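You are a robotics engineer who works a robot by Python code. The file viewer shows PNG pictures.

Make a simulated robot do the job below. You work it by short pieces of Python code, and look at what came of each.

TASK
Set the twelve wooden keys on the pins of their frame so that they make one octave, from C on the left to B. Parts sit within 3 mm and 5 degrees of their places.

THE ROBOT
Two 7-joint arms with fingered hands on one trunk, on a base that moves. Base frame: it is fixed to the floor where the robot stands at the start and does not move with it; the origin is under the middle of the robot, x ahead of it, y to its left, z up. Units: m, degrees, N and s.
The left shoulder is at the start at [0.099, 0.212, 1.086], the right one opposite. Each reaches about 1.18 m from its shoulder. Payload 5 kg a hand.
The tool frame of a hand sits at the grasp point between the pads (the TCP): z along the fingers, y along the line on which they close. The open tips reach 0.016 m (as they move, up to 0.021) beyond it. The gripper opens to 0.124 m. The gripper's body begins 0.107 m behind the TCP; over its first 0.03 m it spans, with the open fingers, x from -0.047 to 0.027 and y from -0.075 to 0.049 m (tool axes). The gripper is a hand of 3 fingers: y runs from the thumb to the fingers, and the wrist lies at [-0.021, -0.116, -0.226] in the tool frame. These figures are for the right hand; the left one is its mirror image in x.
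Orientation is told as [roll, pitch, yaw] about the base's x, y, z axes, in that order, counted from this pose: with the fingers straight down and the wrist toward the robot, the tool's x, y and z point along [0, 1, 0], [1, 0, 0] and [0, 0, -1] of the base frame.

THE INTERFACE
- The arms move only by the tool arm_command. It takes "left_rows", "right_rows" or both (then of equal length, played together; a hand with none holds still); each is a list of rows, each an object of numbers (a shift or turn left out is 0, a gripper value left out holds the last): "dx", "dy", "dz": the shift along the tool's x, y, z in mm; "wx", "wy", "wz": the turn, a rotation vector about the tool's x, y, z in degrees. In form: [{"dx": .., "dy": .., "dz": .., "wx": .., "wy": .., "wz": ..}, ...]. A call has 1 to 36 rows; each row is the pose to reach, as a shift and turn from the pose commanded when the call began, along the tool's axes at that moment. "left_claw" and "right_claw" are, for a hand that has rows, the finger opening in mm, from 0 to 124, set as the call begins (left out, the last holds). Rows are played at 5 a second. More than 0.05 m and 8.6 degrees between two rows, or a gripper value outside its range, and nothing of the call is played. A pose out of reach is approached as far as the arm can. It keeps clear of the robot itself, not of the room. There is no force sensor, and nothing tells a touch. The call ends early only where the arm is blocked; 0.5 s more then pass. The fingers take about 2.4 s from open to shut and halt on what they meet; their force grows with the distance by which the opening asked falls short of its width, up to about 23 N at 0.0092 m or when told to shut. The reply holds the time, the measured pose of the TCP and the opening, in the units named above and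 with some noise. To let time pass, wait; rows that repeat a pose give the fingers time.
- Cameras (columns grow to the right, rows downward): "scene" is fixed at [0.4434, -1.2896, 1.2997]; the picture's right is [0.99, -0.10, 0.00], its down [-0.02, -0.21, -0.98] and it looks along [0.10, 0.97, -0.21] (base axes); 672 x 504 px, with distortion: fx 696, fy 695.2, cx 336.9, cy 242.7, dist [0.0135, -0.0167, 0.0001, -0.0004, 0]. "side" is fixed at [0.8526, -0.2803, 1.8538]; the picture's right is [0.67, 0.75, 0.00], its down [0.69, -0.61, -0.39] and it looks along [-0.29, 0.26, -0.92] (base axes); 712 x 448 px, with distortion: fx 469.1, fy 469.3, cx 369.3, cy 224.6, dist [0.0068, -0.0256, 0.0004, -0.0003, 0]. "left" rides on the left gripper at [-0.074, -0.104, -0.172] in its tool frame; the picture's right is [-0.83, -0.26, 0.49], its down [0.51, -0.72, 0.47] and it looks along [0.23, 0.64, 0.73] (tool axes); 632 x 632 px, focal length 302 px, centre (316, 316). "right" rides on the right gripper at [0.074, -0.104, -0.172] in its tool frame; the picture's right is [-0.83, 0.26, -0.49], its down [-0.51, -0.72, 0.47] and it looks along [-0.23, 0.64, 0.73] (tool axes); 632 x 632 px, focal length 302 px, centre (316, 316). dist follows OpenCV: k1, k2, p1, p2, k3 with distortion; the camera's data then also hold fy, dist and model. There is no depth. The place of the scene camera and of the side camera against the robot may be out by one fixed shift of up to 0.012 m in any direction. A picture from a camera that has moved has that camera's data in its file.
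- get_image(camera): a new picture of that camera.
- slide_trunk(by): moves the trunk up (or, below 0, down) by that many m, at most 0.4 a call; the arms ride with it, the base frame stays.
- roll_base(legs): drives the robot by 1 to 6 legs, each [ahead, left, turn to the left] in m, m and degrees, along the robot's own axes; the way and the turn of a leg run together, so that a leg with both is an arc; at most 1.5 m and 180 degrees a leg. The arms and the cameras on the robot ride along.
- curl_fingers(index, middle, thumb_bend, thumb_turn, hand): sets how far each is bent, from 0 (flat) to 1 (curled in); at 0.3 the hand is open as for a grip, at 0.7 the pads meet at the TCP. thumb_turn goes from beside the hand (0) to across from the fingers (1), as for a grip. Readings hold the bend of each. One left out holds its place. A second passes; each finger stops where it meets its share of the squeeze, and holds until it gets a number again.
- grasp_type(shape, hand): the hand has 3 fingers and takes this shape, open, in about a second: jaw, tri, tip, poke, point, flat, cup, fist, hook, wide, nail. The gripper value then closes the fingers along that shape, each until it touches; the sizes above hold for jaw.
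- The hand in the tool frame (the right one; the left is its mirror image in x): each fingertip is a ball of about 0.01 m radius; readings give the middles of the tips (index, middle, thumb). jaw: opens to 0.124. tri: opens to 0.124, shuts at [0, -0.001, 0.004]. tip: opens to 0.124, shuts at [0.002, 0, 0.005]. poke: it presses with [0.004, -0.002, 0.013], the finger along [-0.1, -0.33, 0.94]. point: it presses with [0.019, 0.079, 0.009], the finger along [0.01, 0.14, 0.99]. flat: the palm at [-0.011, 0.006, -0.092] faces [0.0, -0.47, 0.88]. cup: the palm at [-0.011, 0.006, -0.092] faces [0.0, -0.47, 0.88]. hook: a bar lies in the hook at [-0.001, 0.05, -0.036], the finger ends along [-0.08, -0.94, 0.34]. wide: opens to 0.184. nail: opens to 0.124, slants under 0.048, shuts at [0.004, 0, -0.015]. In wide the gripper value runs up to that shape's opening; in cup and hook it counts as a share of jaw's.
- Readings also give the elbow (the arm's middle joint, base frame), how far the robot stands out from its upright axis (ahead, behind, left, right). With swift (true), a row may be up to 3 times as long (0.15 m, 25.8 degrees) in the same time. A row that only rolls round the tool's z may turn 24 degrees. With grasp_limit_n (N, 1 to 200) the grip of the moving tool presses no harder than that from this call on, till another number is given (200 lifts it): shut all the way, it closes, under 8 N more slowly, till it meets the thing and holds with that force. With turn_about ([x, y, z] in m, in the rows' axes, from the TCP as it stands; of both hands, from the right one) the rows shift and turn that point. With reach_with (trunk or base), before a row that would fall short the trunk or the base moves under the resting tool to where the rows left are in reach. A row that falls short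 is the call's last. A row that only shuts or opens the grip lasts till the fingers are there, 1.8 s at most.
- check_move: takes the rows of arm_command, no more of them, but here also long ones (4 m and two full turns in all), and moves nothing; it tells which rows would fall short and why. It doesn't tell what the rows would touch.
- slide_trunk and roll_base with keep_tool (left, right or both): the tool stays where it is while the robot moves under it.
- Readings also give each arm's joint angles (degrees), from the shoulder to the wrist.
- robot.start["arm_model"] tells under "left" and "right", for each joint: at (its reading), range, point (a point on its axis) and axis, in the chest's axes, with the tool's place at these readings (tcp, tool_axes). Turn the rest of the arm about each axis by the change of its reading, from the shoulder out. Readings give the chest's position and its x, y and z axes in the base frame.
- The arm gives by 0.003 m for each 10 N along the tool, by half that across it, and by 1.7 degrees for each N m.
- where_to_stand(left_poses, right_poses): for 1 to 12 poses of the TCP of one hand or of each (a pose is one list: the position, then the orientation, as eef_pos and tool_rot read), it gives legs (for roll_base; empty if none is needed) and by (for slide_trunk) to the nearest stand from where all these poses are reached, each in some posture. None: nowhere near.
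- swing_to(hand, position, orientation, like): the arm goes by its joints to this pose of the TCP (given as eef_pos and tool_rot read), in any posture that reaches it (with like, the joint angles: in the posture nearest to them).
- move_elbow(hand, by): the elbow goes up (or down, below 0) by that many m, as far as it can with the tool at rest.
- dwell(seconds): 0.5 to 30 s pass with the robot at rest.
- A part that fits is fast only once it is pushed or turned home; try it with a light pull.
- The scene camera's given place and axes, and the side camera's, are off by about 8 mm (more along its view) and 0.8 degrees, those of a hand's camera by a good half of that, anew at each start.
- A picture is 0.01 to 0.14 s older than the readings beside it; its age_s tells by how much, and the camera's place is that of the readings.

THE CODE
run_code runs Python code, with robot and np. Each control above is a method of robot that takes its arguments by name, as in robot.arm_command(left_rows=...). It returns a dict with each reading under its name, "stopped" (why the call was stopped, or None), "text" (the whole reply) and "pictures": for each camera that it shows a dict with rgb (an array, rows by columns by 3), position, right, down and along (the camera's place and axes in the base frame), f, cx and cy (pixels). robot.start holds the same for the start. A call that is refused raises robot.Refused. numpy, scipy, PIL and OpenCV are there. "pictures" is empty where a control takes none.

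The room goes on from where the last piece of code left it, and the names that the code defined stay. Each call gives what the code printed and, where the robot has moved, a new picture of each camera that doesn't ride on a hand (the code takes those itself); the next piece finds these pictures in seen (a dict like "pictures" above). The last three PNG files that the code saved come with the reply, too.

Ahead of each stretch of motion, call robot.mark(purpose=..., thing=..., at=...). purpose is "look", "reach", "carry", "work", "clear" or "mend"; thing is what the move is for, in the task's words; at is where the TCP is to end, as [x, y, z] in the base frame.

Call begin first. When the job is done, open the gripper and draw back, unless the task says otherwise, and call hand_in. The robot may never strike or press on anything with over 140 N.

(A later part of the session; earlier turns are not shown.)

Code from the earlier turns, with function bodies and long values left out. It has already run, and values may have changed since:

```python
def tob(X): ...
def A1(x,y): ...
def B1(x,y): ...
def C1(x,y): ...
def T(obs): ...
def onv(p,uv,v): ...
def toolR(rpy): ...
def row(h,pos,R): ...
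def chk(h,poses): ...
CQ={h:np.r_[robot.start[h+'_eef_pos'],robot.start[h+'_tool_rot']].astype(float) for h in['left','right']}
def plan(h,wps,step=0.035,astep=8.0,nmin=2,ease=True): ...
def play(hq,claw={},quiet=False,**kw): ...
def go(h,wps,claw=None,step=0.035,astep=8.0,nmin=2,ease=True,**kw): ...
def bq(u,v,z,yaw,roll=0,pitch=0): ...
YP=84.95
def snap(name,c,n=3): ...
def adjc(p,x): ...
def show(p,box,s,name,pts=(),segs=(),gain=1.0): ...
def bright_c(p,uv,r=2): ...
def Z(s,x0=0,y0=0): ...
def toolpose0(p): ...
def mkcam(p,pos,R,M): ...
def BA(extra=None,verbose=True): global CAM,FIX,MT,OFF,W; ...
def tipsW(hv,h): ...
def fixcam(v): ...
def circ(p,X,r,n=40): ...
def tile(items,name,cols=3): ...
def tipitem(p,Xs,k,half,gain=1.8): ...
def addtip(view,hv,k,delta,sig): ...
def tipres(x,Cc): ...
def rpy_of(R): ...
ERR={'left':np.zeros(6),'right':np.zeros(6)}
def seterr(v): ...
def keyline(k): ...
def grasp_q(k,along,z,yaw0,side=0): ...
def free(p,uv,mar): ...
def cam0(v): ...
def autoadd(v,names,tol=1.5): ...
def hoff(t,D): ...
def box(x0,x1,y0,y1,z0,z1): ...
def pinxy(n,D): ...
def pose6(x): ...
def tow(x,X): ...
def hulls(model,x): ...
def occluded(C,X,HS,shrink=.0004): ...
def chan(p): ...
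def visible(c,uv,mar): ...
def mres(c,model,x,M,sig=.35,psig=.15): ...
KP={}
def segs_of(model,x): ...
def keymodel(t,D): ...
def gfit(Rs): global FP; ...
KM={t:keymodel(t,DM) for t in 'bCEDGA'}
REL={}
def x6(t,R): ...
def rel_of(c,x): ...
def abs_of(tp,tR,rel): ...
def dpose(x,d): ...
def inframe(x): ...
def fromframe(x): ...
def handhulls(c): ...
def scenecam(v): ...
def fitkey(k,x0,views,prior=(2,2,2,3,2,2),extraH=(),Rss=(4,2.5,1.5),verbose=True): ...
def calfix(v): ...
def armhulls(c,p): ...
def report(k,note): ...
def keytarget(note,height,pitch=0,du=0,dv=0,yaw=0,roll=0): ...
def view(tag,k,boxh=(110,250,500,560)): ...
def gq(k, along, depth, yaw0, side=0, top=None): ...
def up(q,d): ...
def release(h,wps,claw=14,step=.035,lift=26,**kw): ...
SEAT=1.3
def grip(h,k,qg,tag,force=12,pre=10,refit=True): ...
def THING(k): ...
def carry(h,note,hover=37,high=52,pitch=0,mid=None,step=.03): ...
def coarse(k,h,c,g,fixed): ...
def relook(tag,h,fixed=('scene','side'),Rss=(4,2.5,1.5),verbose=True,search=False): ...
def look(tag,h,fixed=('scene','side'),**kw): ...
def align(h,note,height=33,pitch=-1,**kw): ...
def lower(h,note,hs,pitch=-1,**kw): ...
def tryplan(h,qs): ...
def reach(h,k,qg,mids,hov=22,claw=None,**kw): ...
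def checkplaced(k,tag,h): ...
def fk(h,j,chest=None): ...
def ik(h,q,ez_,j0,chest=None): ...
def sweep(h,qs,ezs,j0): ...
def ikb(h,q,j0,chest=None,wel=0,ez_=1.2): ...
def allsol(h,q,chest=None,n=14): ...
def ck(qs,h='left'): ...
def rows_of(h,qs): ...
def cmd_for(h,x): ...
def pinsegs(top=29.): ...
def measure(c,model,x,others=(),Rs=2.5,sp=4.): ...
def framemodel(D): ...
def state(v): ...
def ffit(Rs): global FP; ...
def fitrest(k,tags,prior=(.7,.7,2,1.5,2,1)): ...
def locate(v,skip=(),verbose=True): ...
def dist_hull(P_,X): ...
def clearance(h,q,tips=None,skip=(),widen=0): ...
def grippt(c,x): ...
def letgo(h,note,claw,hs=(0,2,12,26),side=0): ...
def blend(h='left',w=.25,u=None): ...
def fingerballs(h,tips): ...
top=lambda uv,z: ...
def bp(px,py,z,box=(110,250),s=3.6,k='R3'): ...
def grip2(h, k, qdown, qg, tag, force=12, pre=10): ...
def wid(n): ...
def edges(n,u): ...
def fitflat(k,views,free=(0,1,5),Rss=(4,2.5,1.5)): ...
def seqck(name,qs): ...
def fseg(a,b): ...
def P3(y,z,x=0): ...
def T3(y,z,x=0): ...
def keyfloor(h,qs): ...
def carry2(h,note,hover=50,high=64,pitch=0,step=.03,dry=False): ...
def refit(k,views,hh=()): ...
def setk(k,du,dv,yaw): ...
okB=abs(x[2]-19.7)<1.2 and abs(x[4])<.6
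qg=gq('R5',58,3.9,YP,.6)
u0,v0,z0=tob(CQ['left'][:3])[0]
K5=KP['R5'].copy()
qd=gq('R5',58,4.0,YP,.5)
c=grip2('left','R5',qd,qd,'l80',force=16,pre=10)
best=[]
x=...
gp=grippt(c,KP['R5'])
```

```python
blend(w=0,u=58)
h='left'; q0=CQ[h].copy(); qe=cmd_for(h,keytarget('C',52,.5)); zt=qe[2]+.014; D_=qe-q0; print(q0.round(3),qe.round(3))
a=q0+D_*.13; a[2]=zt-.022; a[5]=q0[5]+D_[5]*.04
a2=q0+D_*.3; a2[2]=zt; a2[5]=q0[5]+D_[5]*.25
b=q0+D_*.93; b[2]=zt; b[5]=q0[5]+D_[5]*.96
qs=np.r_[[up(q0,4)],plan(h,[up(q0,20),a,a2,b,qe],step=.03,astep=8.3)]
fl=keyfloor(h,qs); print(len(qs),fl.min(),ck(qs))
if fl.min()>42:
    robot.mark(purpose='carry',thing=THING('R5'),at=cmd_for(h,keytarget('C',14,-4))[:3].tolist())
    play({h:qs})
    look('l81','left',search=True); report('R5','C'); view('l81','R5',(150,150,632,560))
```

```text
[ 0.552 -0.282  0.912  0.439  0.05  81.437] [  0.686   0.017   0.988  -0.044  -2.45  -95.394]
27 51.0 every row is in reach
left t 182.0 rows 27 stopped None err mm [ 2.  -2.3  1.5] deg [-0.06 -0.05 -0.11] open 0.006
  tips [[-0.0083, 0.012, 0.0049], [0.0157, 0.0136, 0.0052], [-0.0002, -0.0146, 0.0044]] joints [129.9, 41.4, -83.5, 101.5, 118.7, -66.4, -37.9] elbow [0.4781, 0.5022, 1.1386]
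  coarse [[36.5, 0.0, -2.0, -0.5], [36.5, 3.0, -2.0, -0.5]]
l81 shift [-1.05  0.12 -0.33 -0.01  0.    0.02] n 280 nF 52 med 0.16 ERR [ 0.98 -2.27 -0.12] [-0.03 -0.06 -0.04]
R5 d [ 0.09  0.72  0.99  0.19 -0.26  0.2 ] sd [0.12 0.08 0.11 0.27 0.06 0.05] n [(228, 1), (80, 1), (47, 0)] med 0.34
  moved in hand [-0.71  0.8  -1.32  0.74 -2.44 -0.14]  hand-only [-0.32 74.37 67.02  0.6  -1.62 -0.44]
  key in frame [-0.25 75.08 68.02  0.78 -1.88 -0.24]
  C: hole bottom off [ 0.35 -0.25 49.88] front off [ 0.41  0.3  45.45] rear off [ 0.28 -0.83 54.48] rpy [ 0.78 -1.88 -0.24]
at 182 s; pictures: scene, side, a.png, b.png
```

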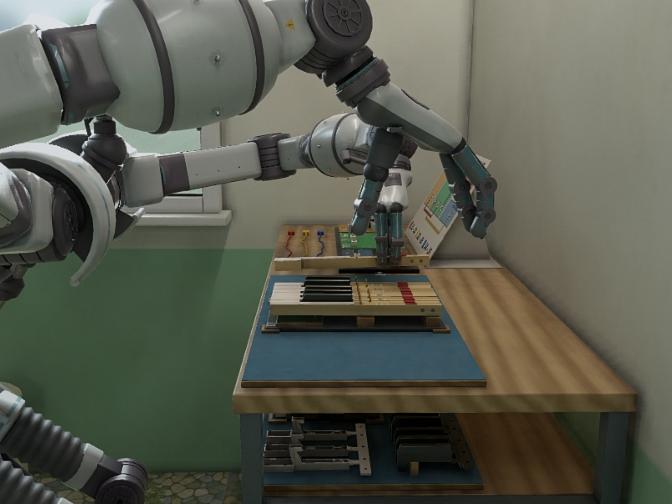

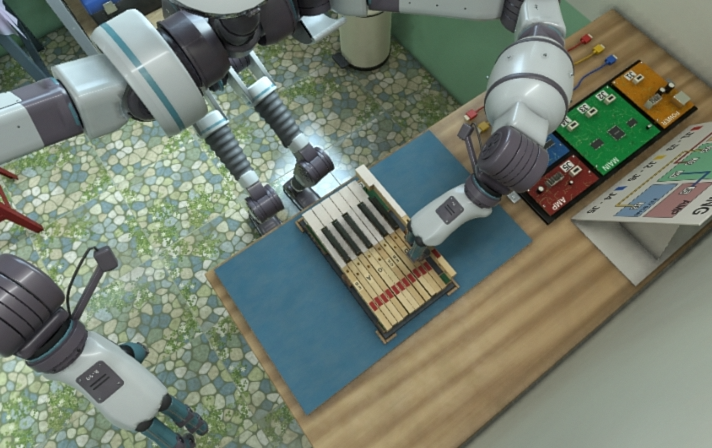

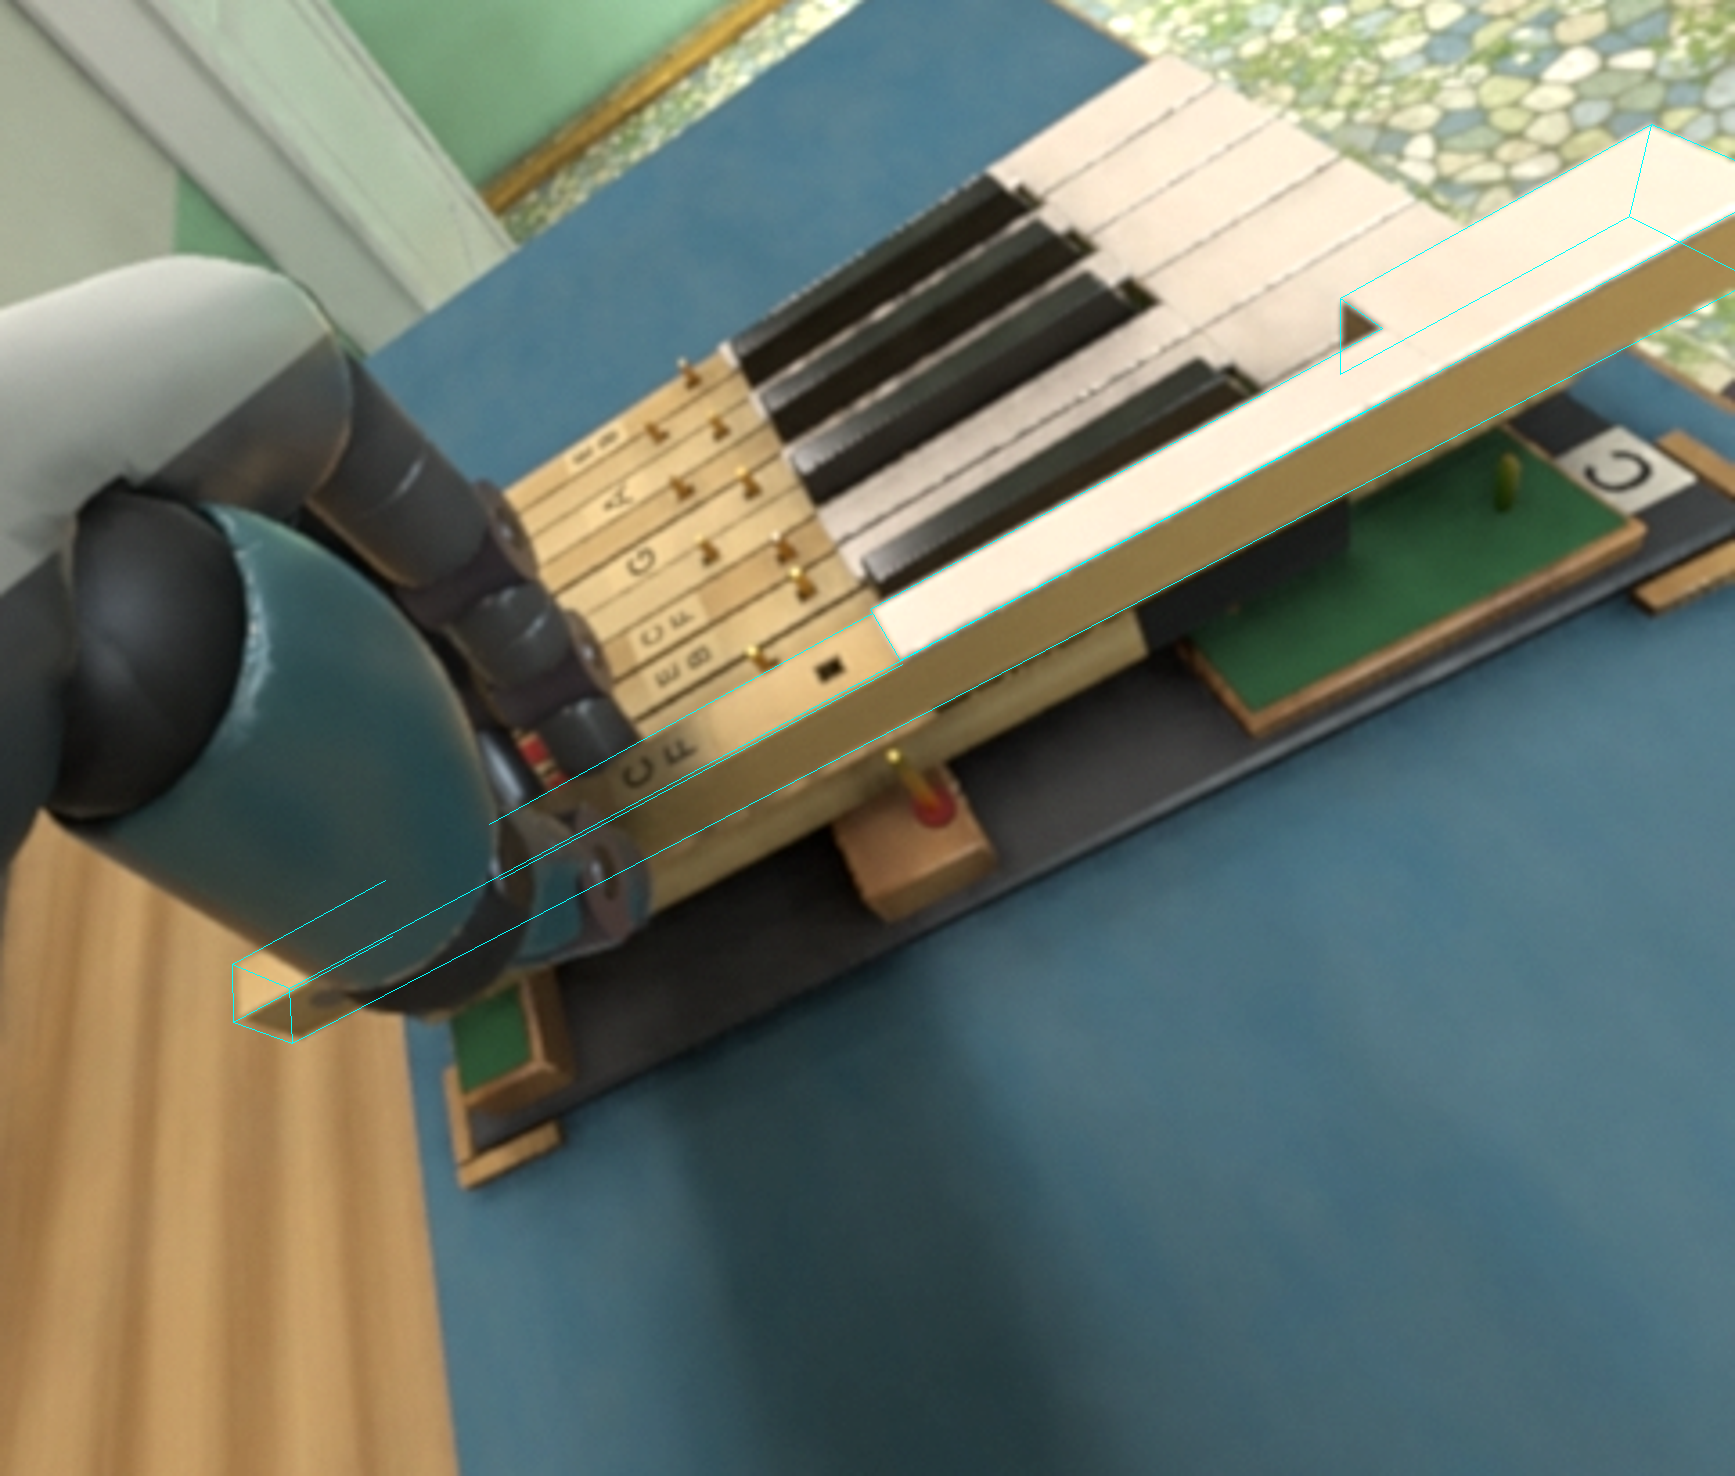

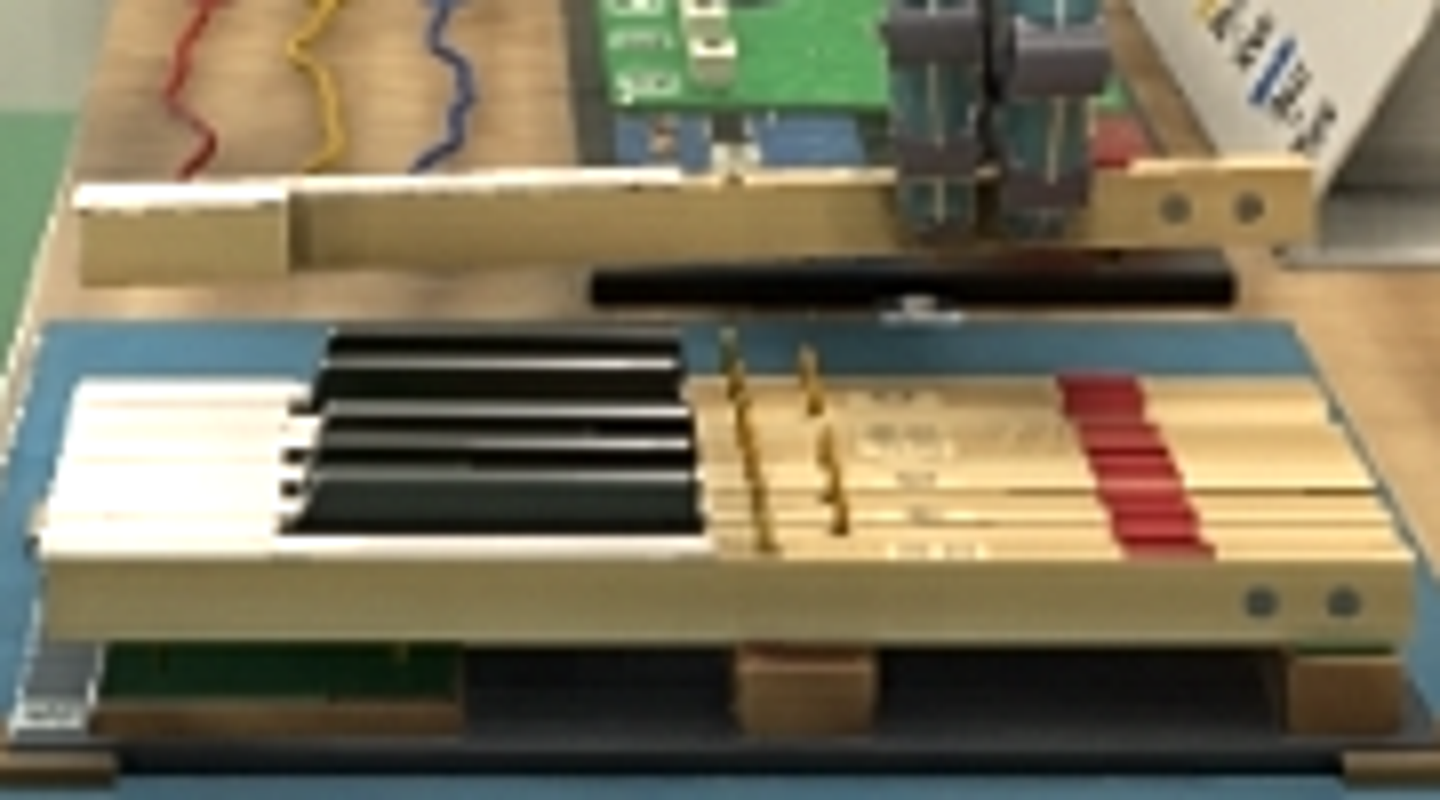

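```python
blend(w=.45); print(ERR['left'])
qe=cmd_for('left',keytarget('C',14,-4.4,du=.6,dv=.3))
robot.mark(purpose='carry',thing=THING('R5'),at=qe[:3].tolist())
lower('left','C',(45,39,34,31.5),pitch=(-1.5,-.9,-.6,-.5),du=.2,dv=.2,yaw=-.1)
look('l82','left'); report('R5','C'); print(ERR['left']*[1e3,1e3,1e3,1,1,1]); view('l82','R5',(150,150,632,560))
```

```text
[ 0.0009 -0.0014  0.0004  0.0028 -0.0812  0.0658]
left t 183.3 rows 4 stopped None err mm [ 1.7 -0.7 -0. ] deg [-0.04  0.12  0.  ] open 0.006
l82 shift [-0.29 -0.6  -0.32  0.    0.01  0.  ] n 278 nF 50 med 0.18 ERR [ 0.97 -1.71  0.41] [0.01 0.09 0.  ]
R5 d [ 0.06  0.33  0.43  0.09 -0.03  0.04] sd [0.08 0.07 0.09 0.23 0.05 0.04] n [(257, 1), (75, 1), (44, 0)] med 0.18
  moved in hand [-0.01 -0.35 -0.59  0.45  0.28 -0.17]  hand-only [ 0.05 74.8  48.66  0.53 -0.19 -0.37]
  key in frame [ 0.12 75.13 49.09  0.62 -0.23 -0.33]
  C: hole bottom off [ 0.19 -0.25 30.94] front off [ 0.17  0.51 30.36] rear off [ 0.19 -1.06 31.5 ] rpy [ 0.62 -0.23 -0.33]
[ 0.9733 -1.7099  0.4123  0.0124  0.086   0.0047]
at 183 s; pictures: scene, side, a.png, b.png
```

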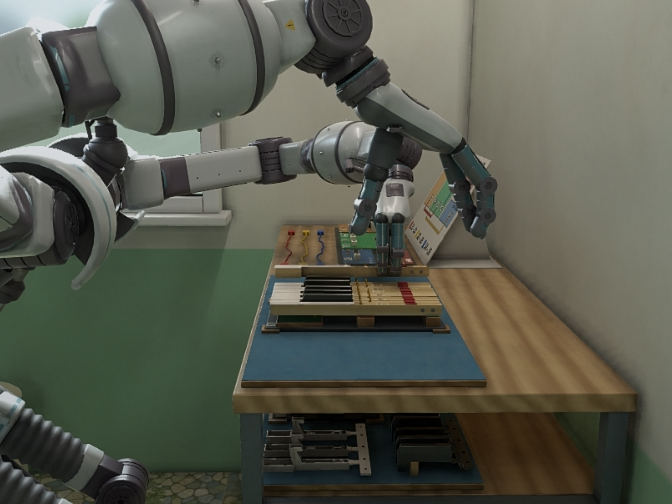

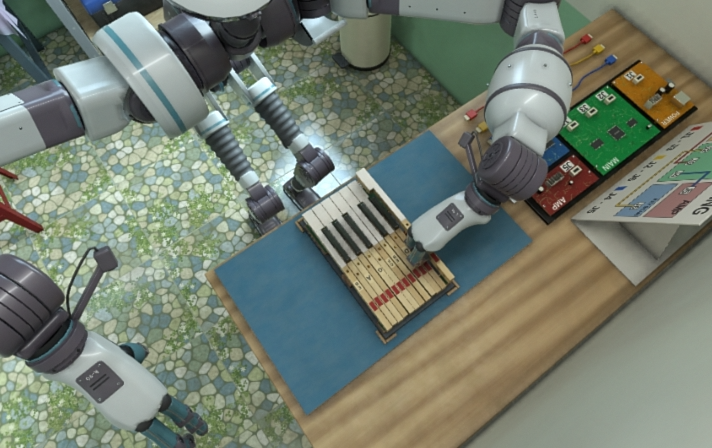

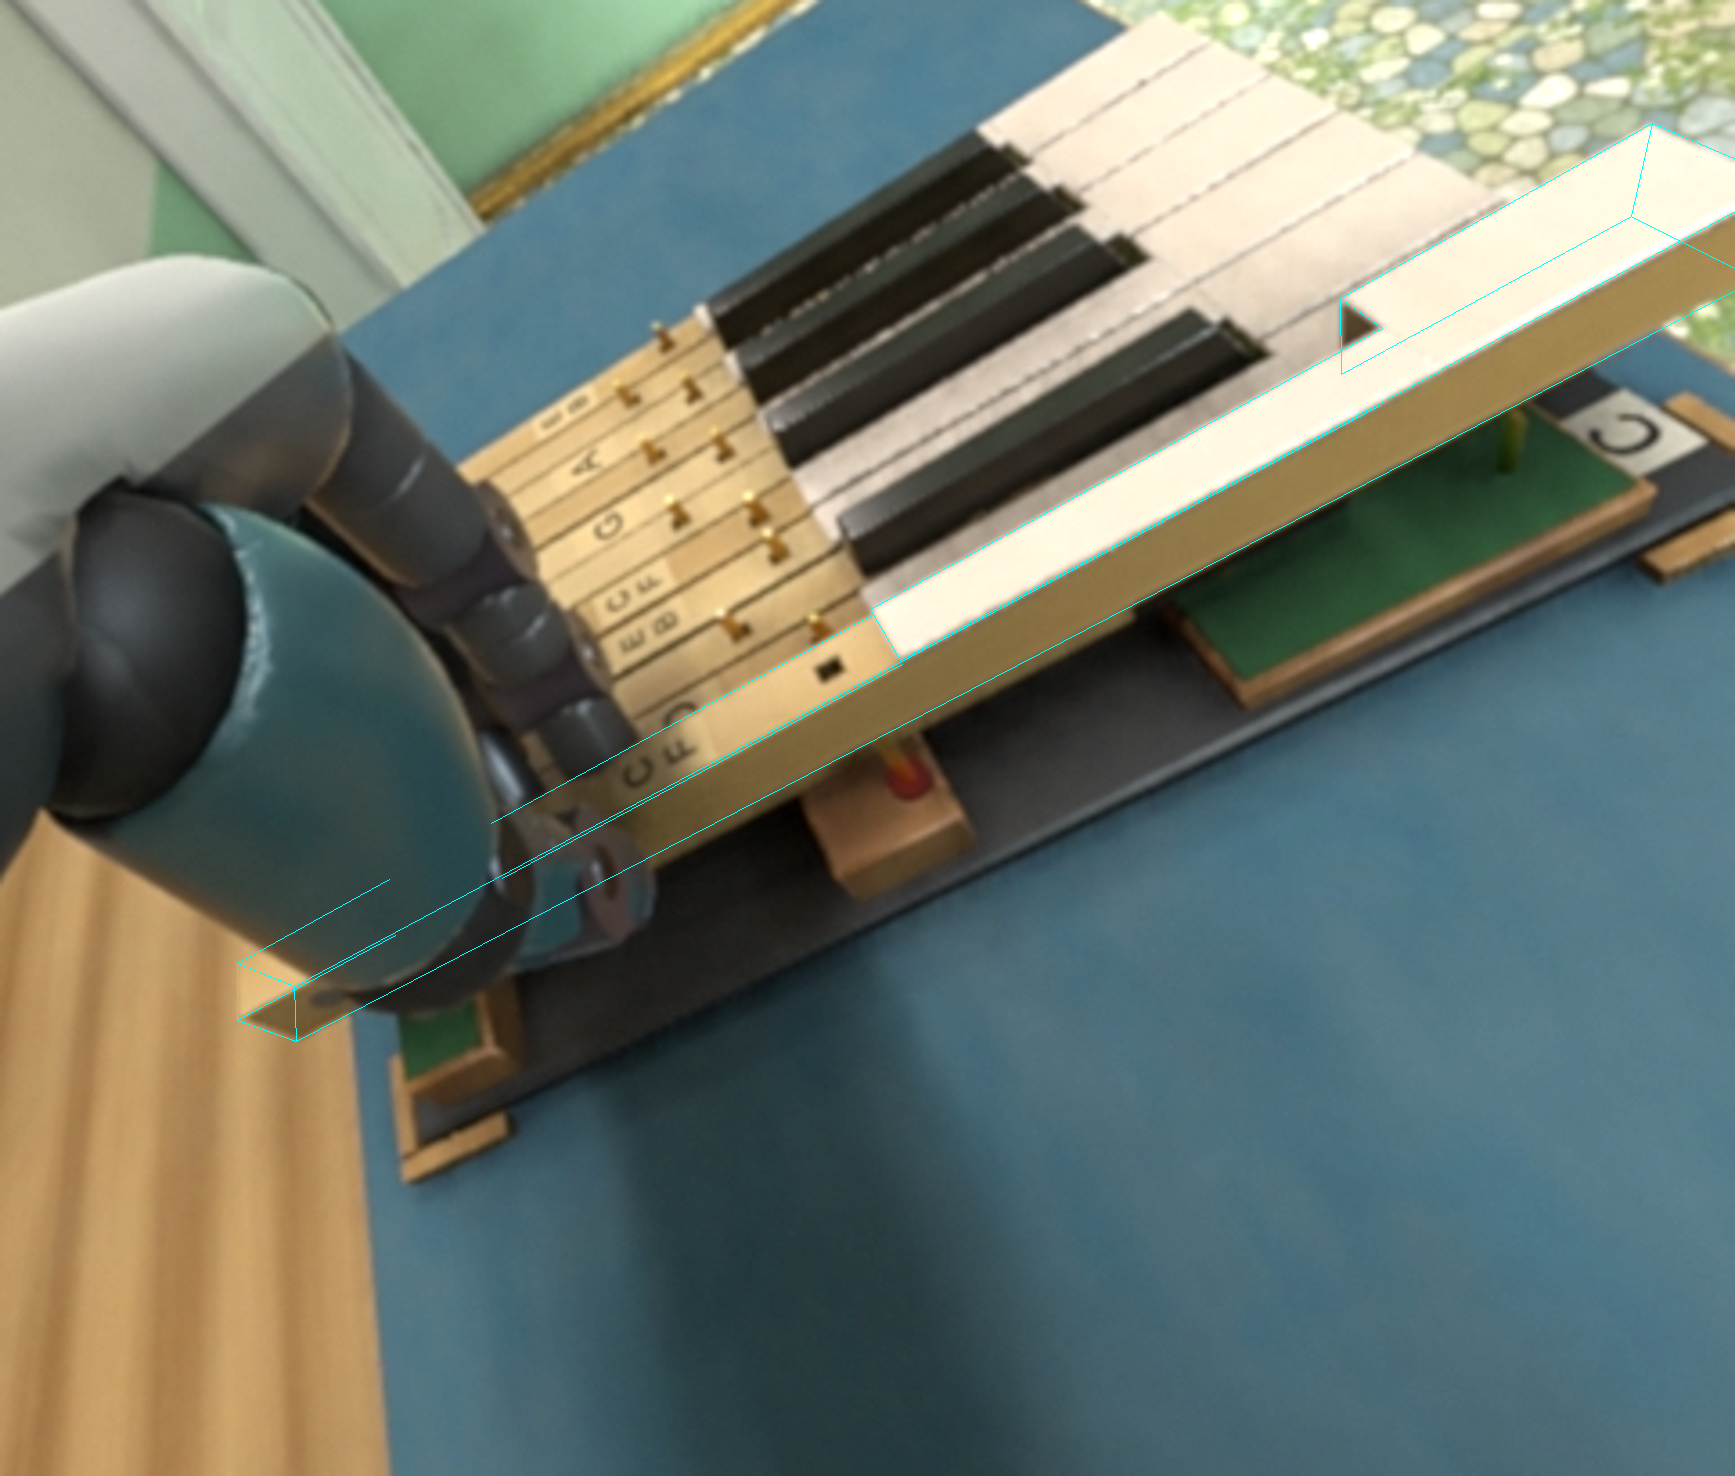

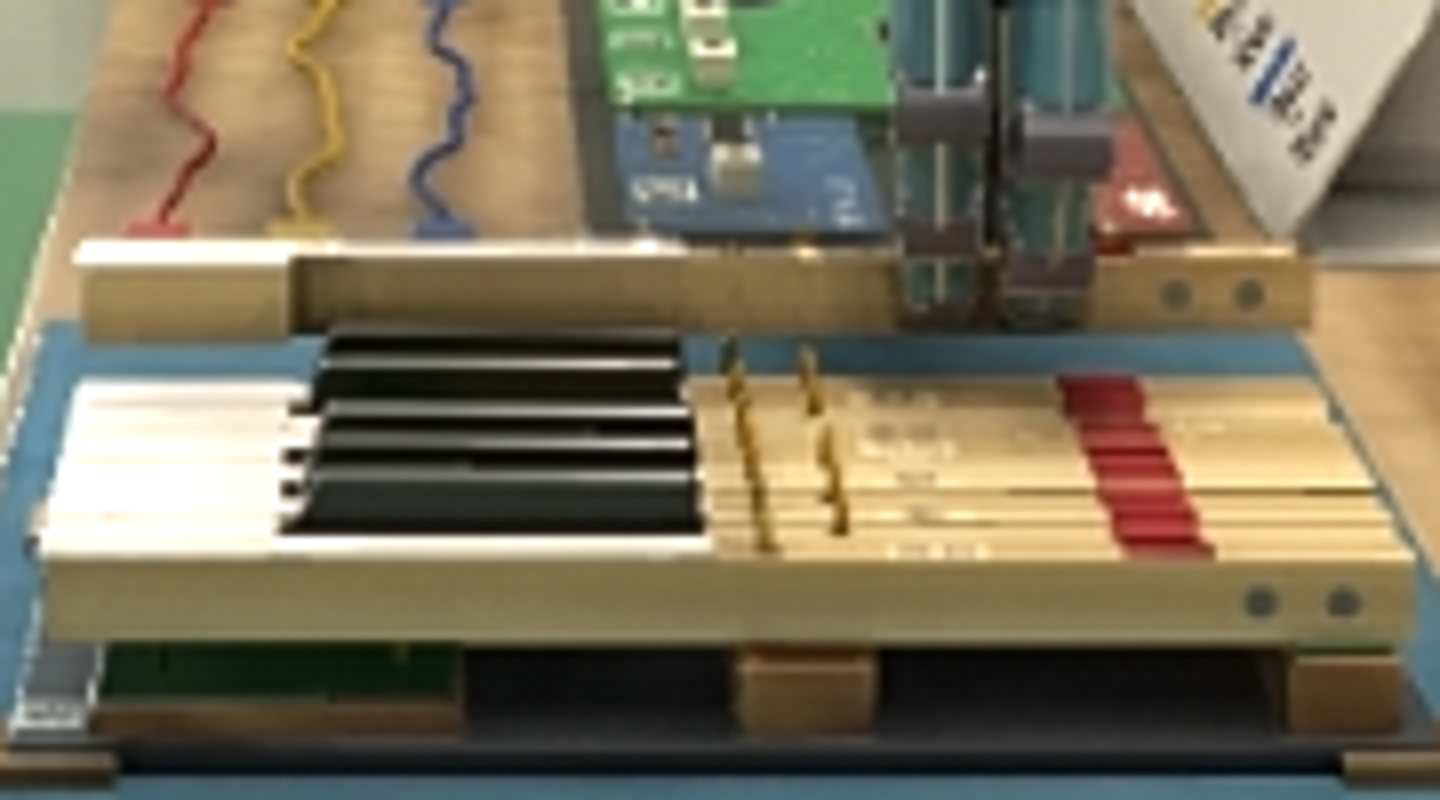

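```python
blend(w=.8); print(ERR['left']*[1e3,1e3,1e3,1,1,1])
lower('left','C',(29.5,27.5,25.3,23.2,21.8),pitch=(-.5,-.5,-.5,-.6,-1.0),du=.3,dv=.15,yaw=-.15)
look('l83','left'); report('R5','C'); view('l83','R5',(150,150,632,560))
for h_,p_ in ((18,-2.4),(14.8,-4.1),(13.8,-4.4)):
    print(h_,clearance('left',cmd_for('left',keytarget('C',h_,p_))+ERR['left']))
```

```text
[ 0.9469 -1.4879  0.4798  0.0159  0.0488  0.0337]
left t 184.7 rows 5 stopped None err mm [ 1.2 -0.2  2.1] deg [-0.22  0.2  -0.09] open 0.006
l83 shift [-0.52 -0.56 -1.35  0.    0.01  0.01] n 290 nF 44 med 0.17 ERR [-0.12 -1.22  0.68] [-0.18  0.18 -0.14]
R5 d [ 0.05  0.56  0.8   0.12 -0.19  0.14] sd [0.11 0.07 0.09 0.23 0.05 0.04] n [(262, 1), (63, 0), (39, 0)] med 0.21
  moved in hand [ 0.03  0.26  0.36  0.19 -0.06  0.03]  hand-only [-1.12 75.8  39.91  0.21 -0.67 -0.44]
  key in frame [-1.07 76.35 40.71  0.33 -0.86 -0.31]
  C: hole bottom off [-0.8   0.88 22.56] front off [-0.81  1.59 20.54] rear off [-0.82  0.13 24.66] rpy [ 0.33 -0.86 -0.31]
18 {('index', 'C#'): np.float64(2.9), ('middle', 'C#'): np.float64(2.9), ('middle', 'D'): np.float64(5.0)}
14.8 {('index', 'C#'): np.float64(1.0), ('index', 'D'): np.float64(4.9), ('middle', 'D'): np.float64(4.0), ('middle', 'C#'): np.float64(1.8)}
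13.8 {('index', 'D'): np.float64(4.4), ('index', 'C#'): np.float64(0.3), ('middle', 'D'): np.float64(3.5), ('middle', 'C#'): np.float64(1.1)}
at 185 s; pictures: scene, side, a.png, b.png
```

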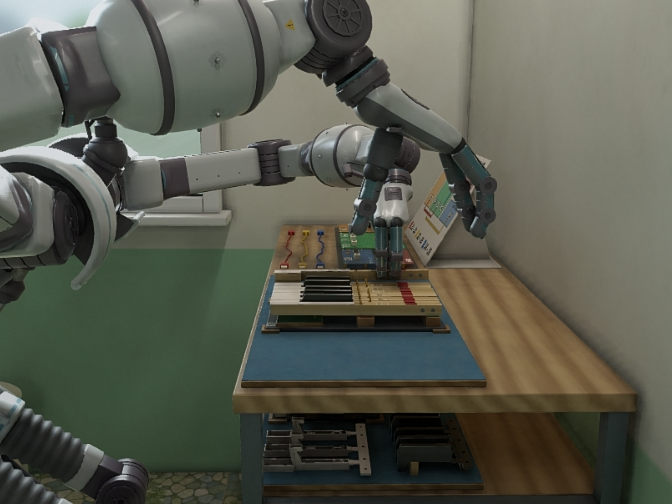

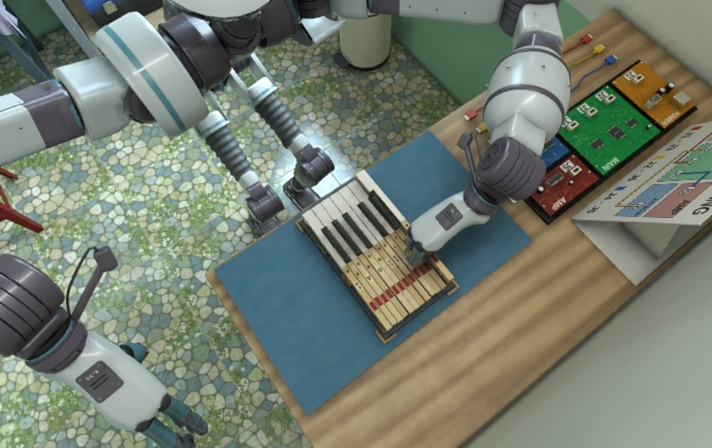

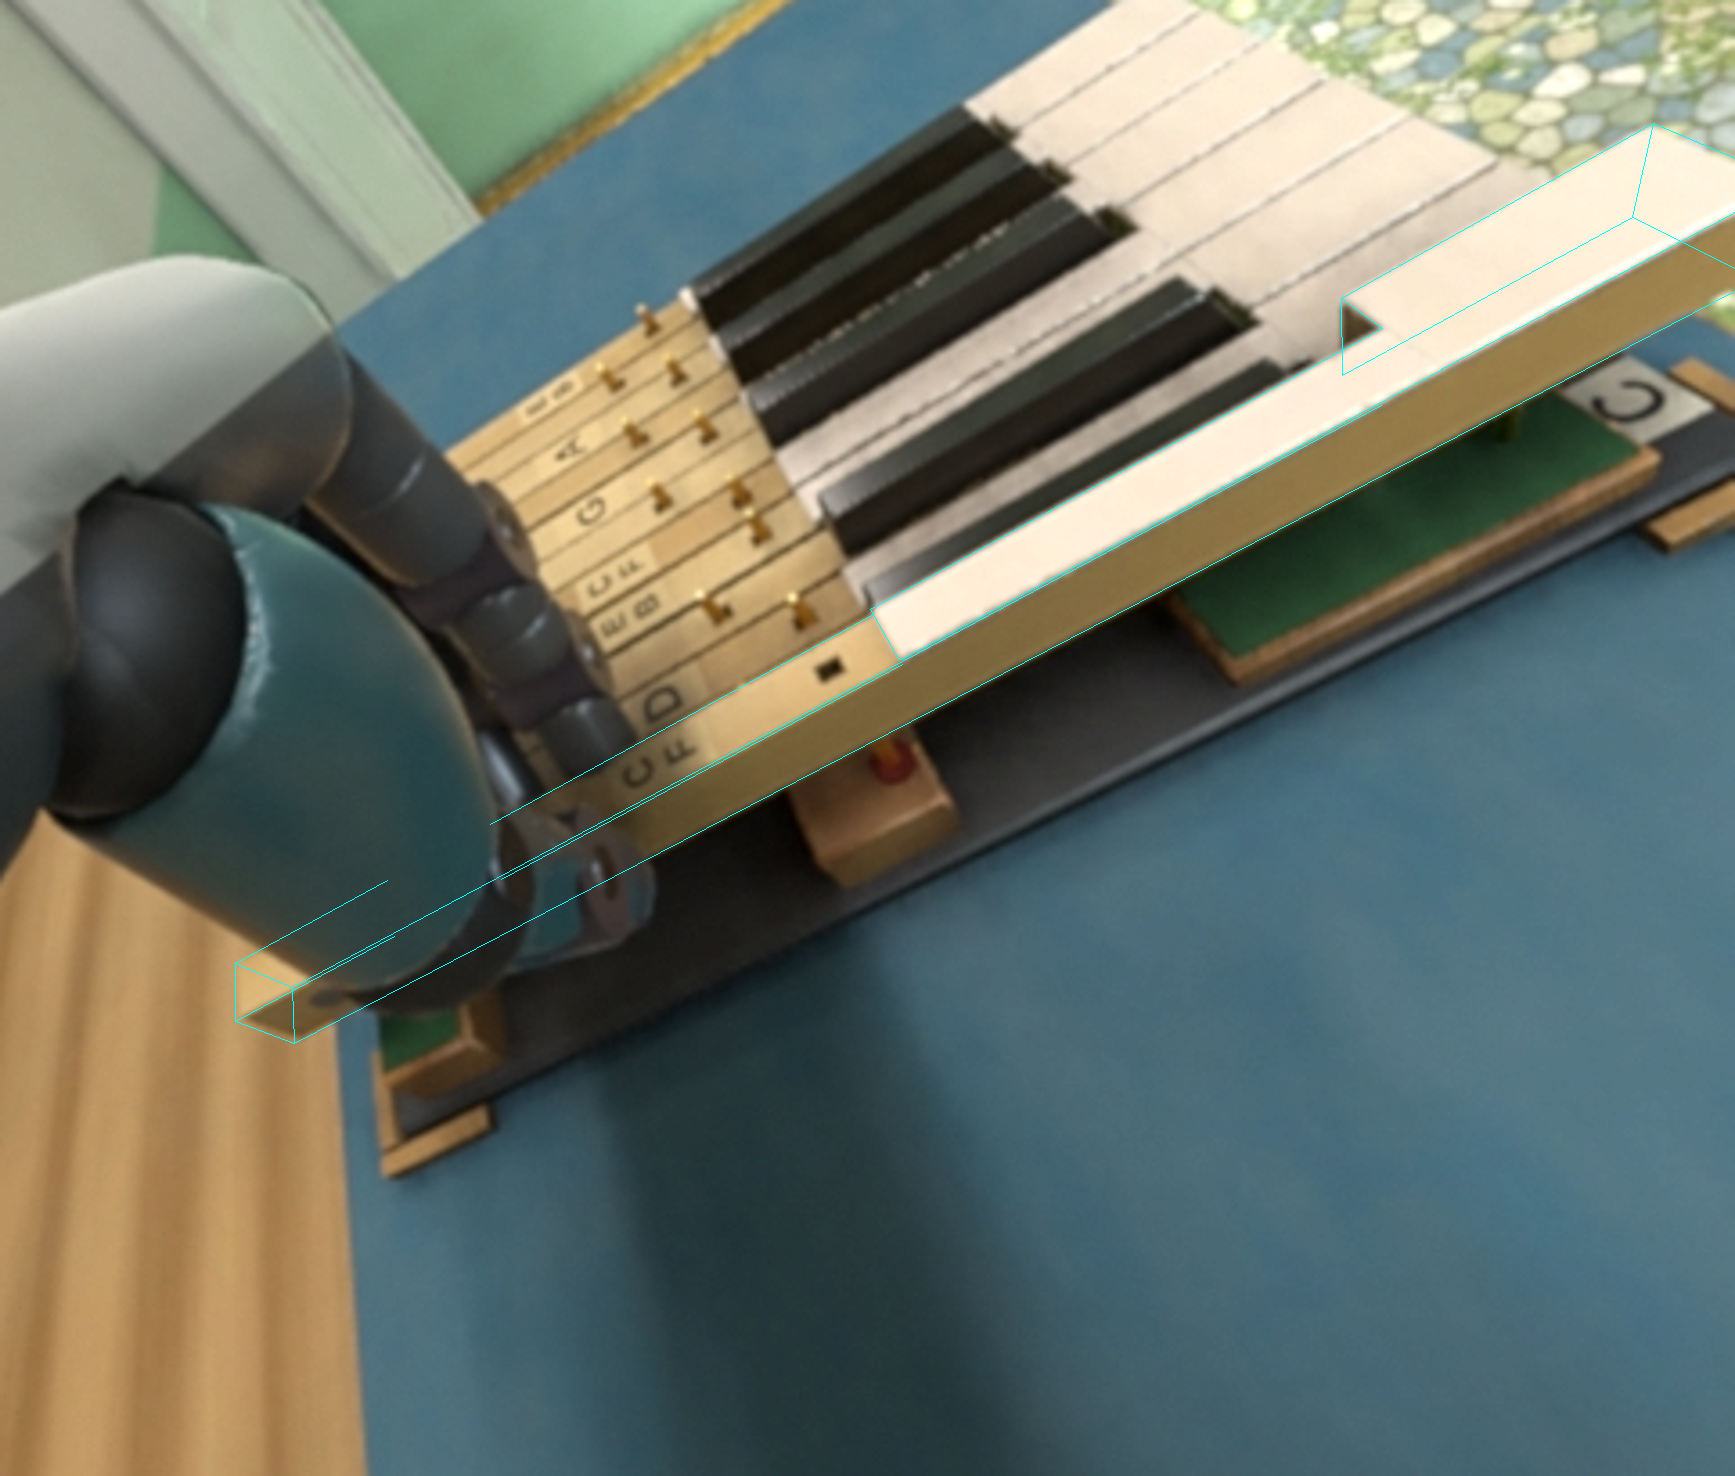

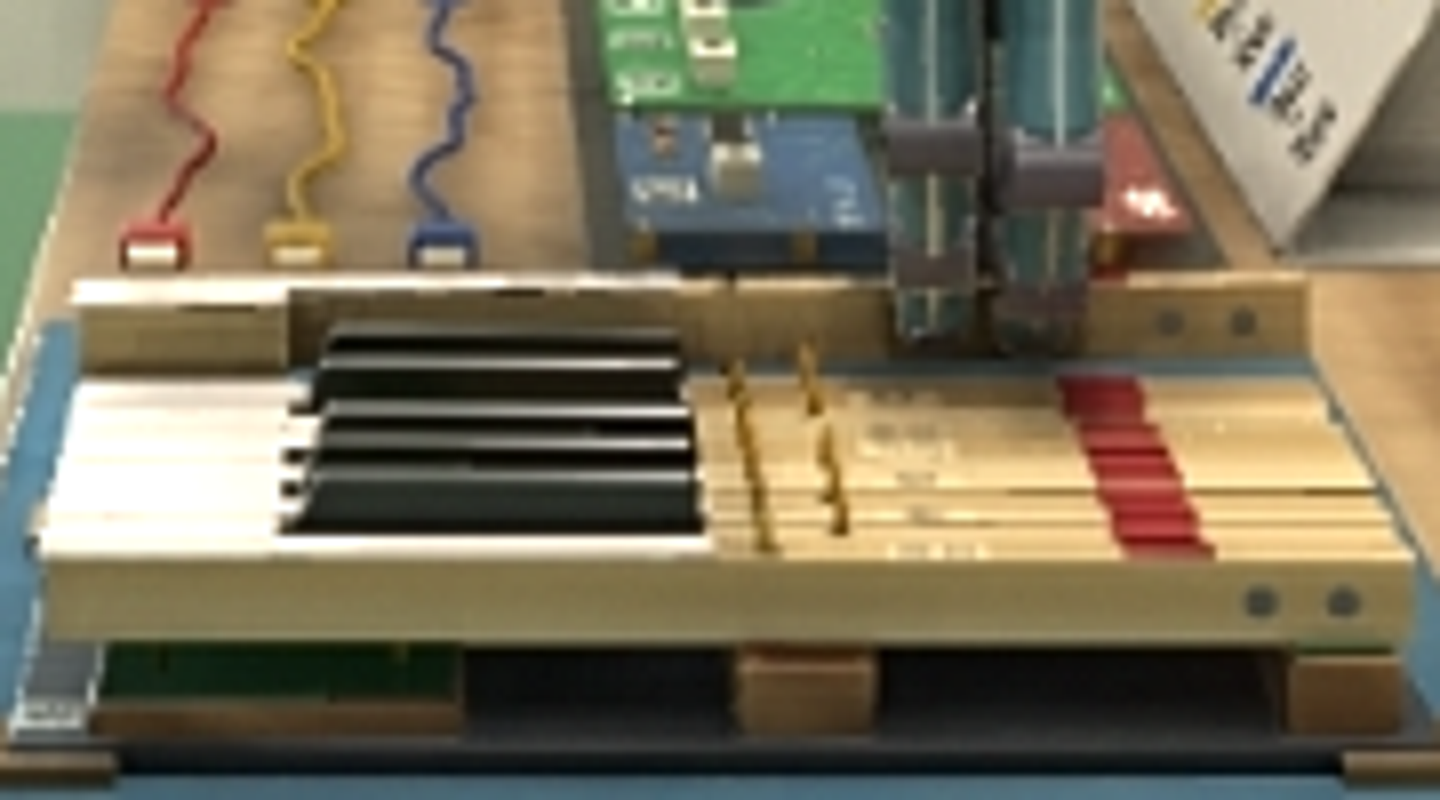

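```python
blend(w=.75); print(ERR['left']*[1e3,1e3,1e3,1,1,1])
lower('left','C',(21.3,20,18.8,17.8),pitch=(-1.2,-1.7,-2.2,-2.5),du=.3,dv=.4,yaw=-.08)
look('l84','left'); report('R5','C'); view('l84','R5',(150,150,632,560))
```

```text
[ 0.1236 -1.0681  0.6979 -0.1306  0.1124 -0.0685]
left t 185.8 rows 4 stopped None err mm [ 2.2 -1.2  0.8] deg [-0.21  0.05  0.17] open 0.006
l84 shift [-1.21 -0.57  0.1   0.01  0.   -0.01] n 300 nF 37 med 0.2 ERR [ 0.33 -1.7   0.1 ] [-0.17  0.01  0.17]
R5 d [ 0.57  0.69  0.98  0.12  0.12 -0.08] sd [0.2  0.08 0.1  0.23 0.06 0.04] n [(259, 0), (60, 0), (33, 0)] med 0.23
  moved in hand [ 0.35  0.33  0.42  0.03  0.18 -0.28]  hand-only [-0.44 74.76 34.81 -0.18 -2.4  -0.03]
  key in frame [ 0.09 75.45 35.81 -0.07 -2.28 -0.12]
  C: hole bottom off [ 0.81 -0.14 17.68] front off [ 0.91  0.13 12.41] rear off [ 0.7  -0.43 23.25] rpy [-0.07 -2.28 -0.12]
at 186 s; pictures: scene, side, a.png, b.png
```

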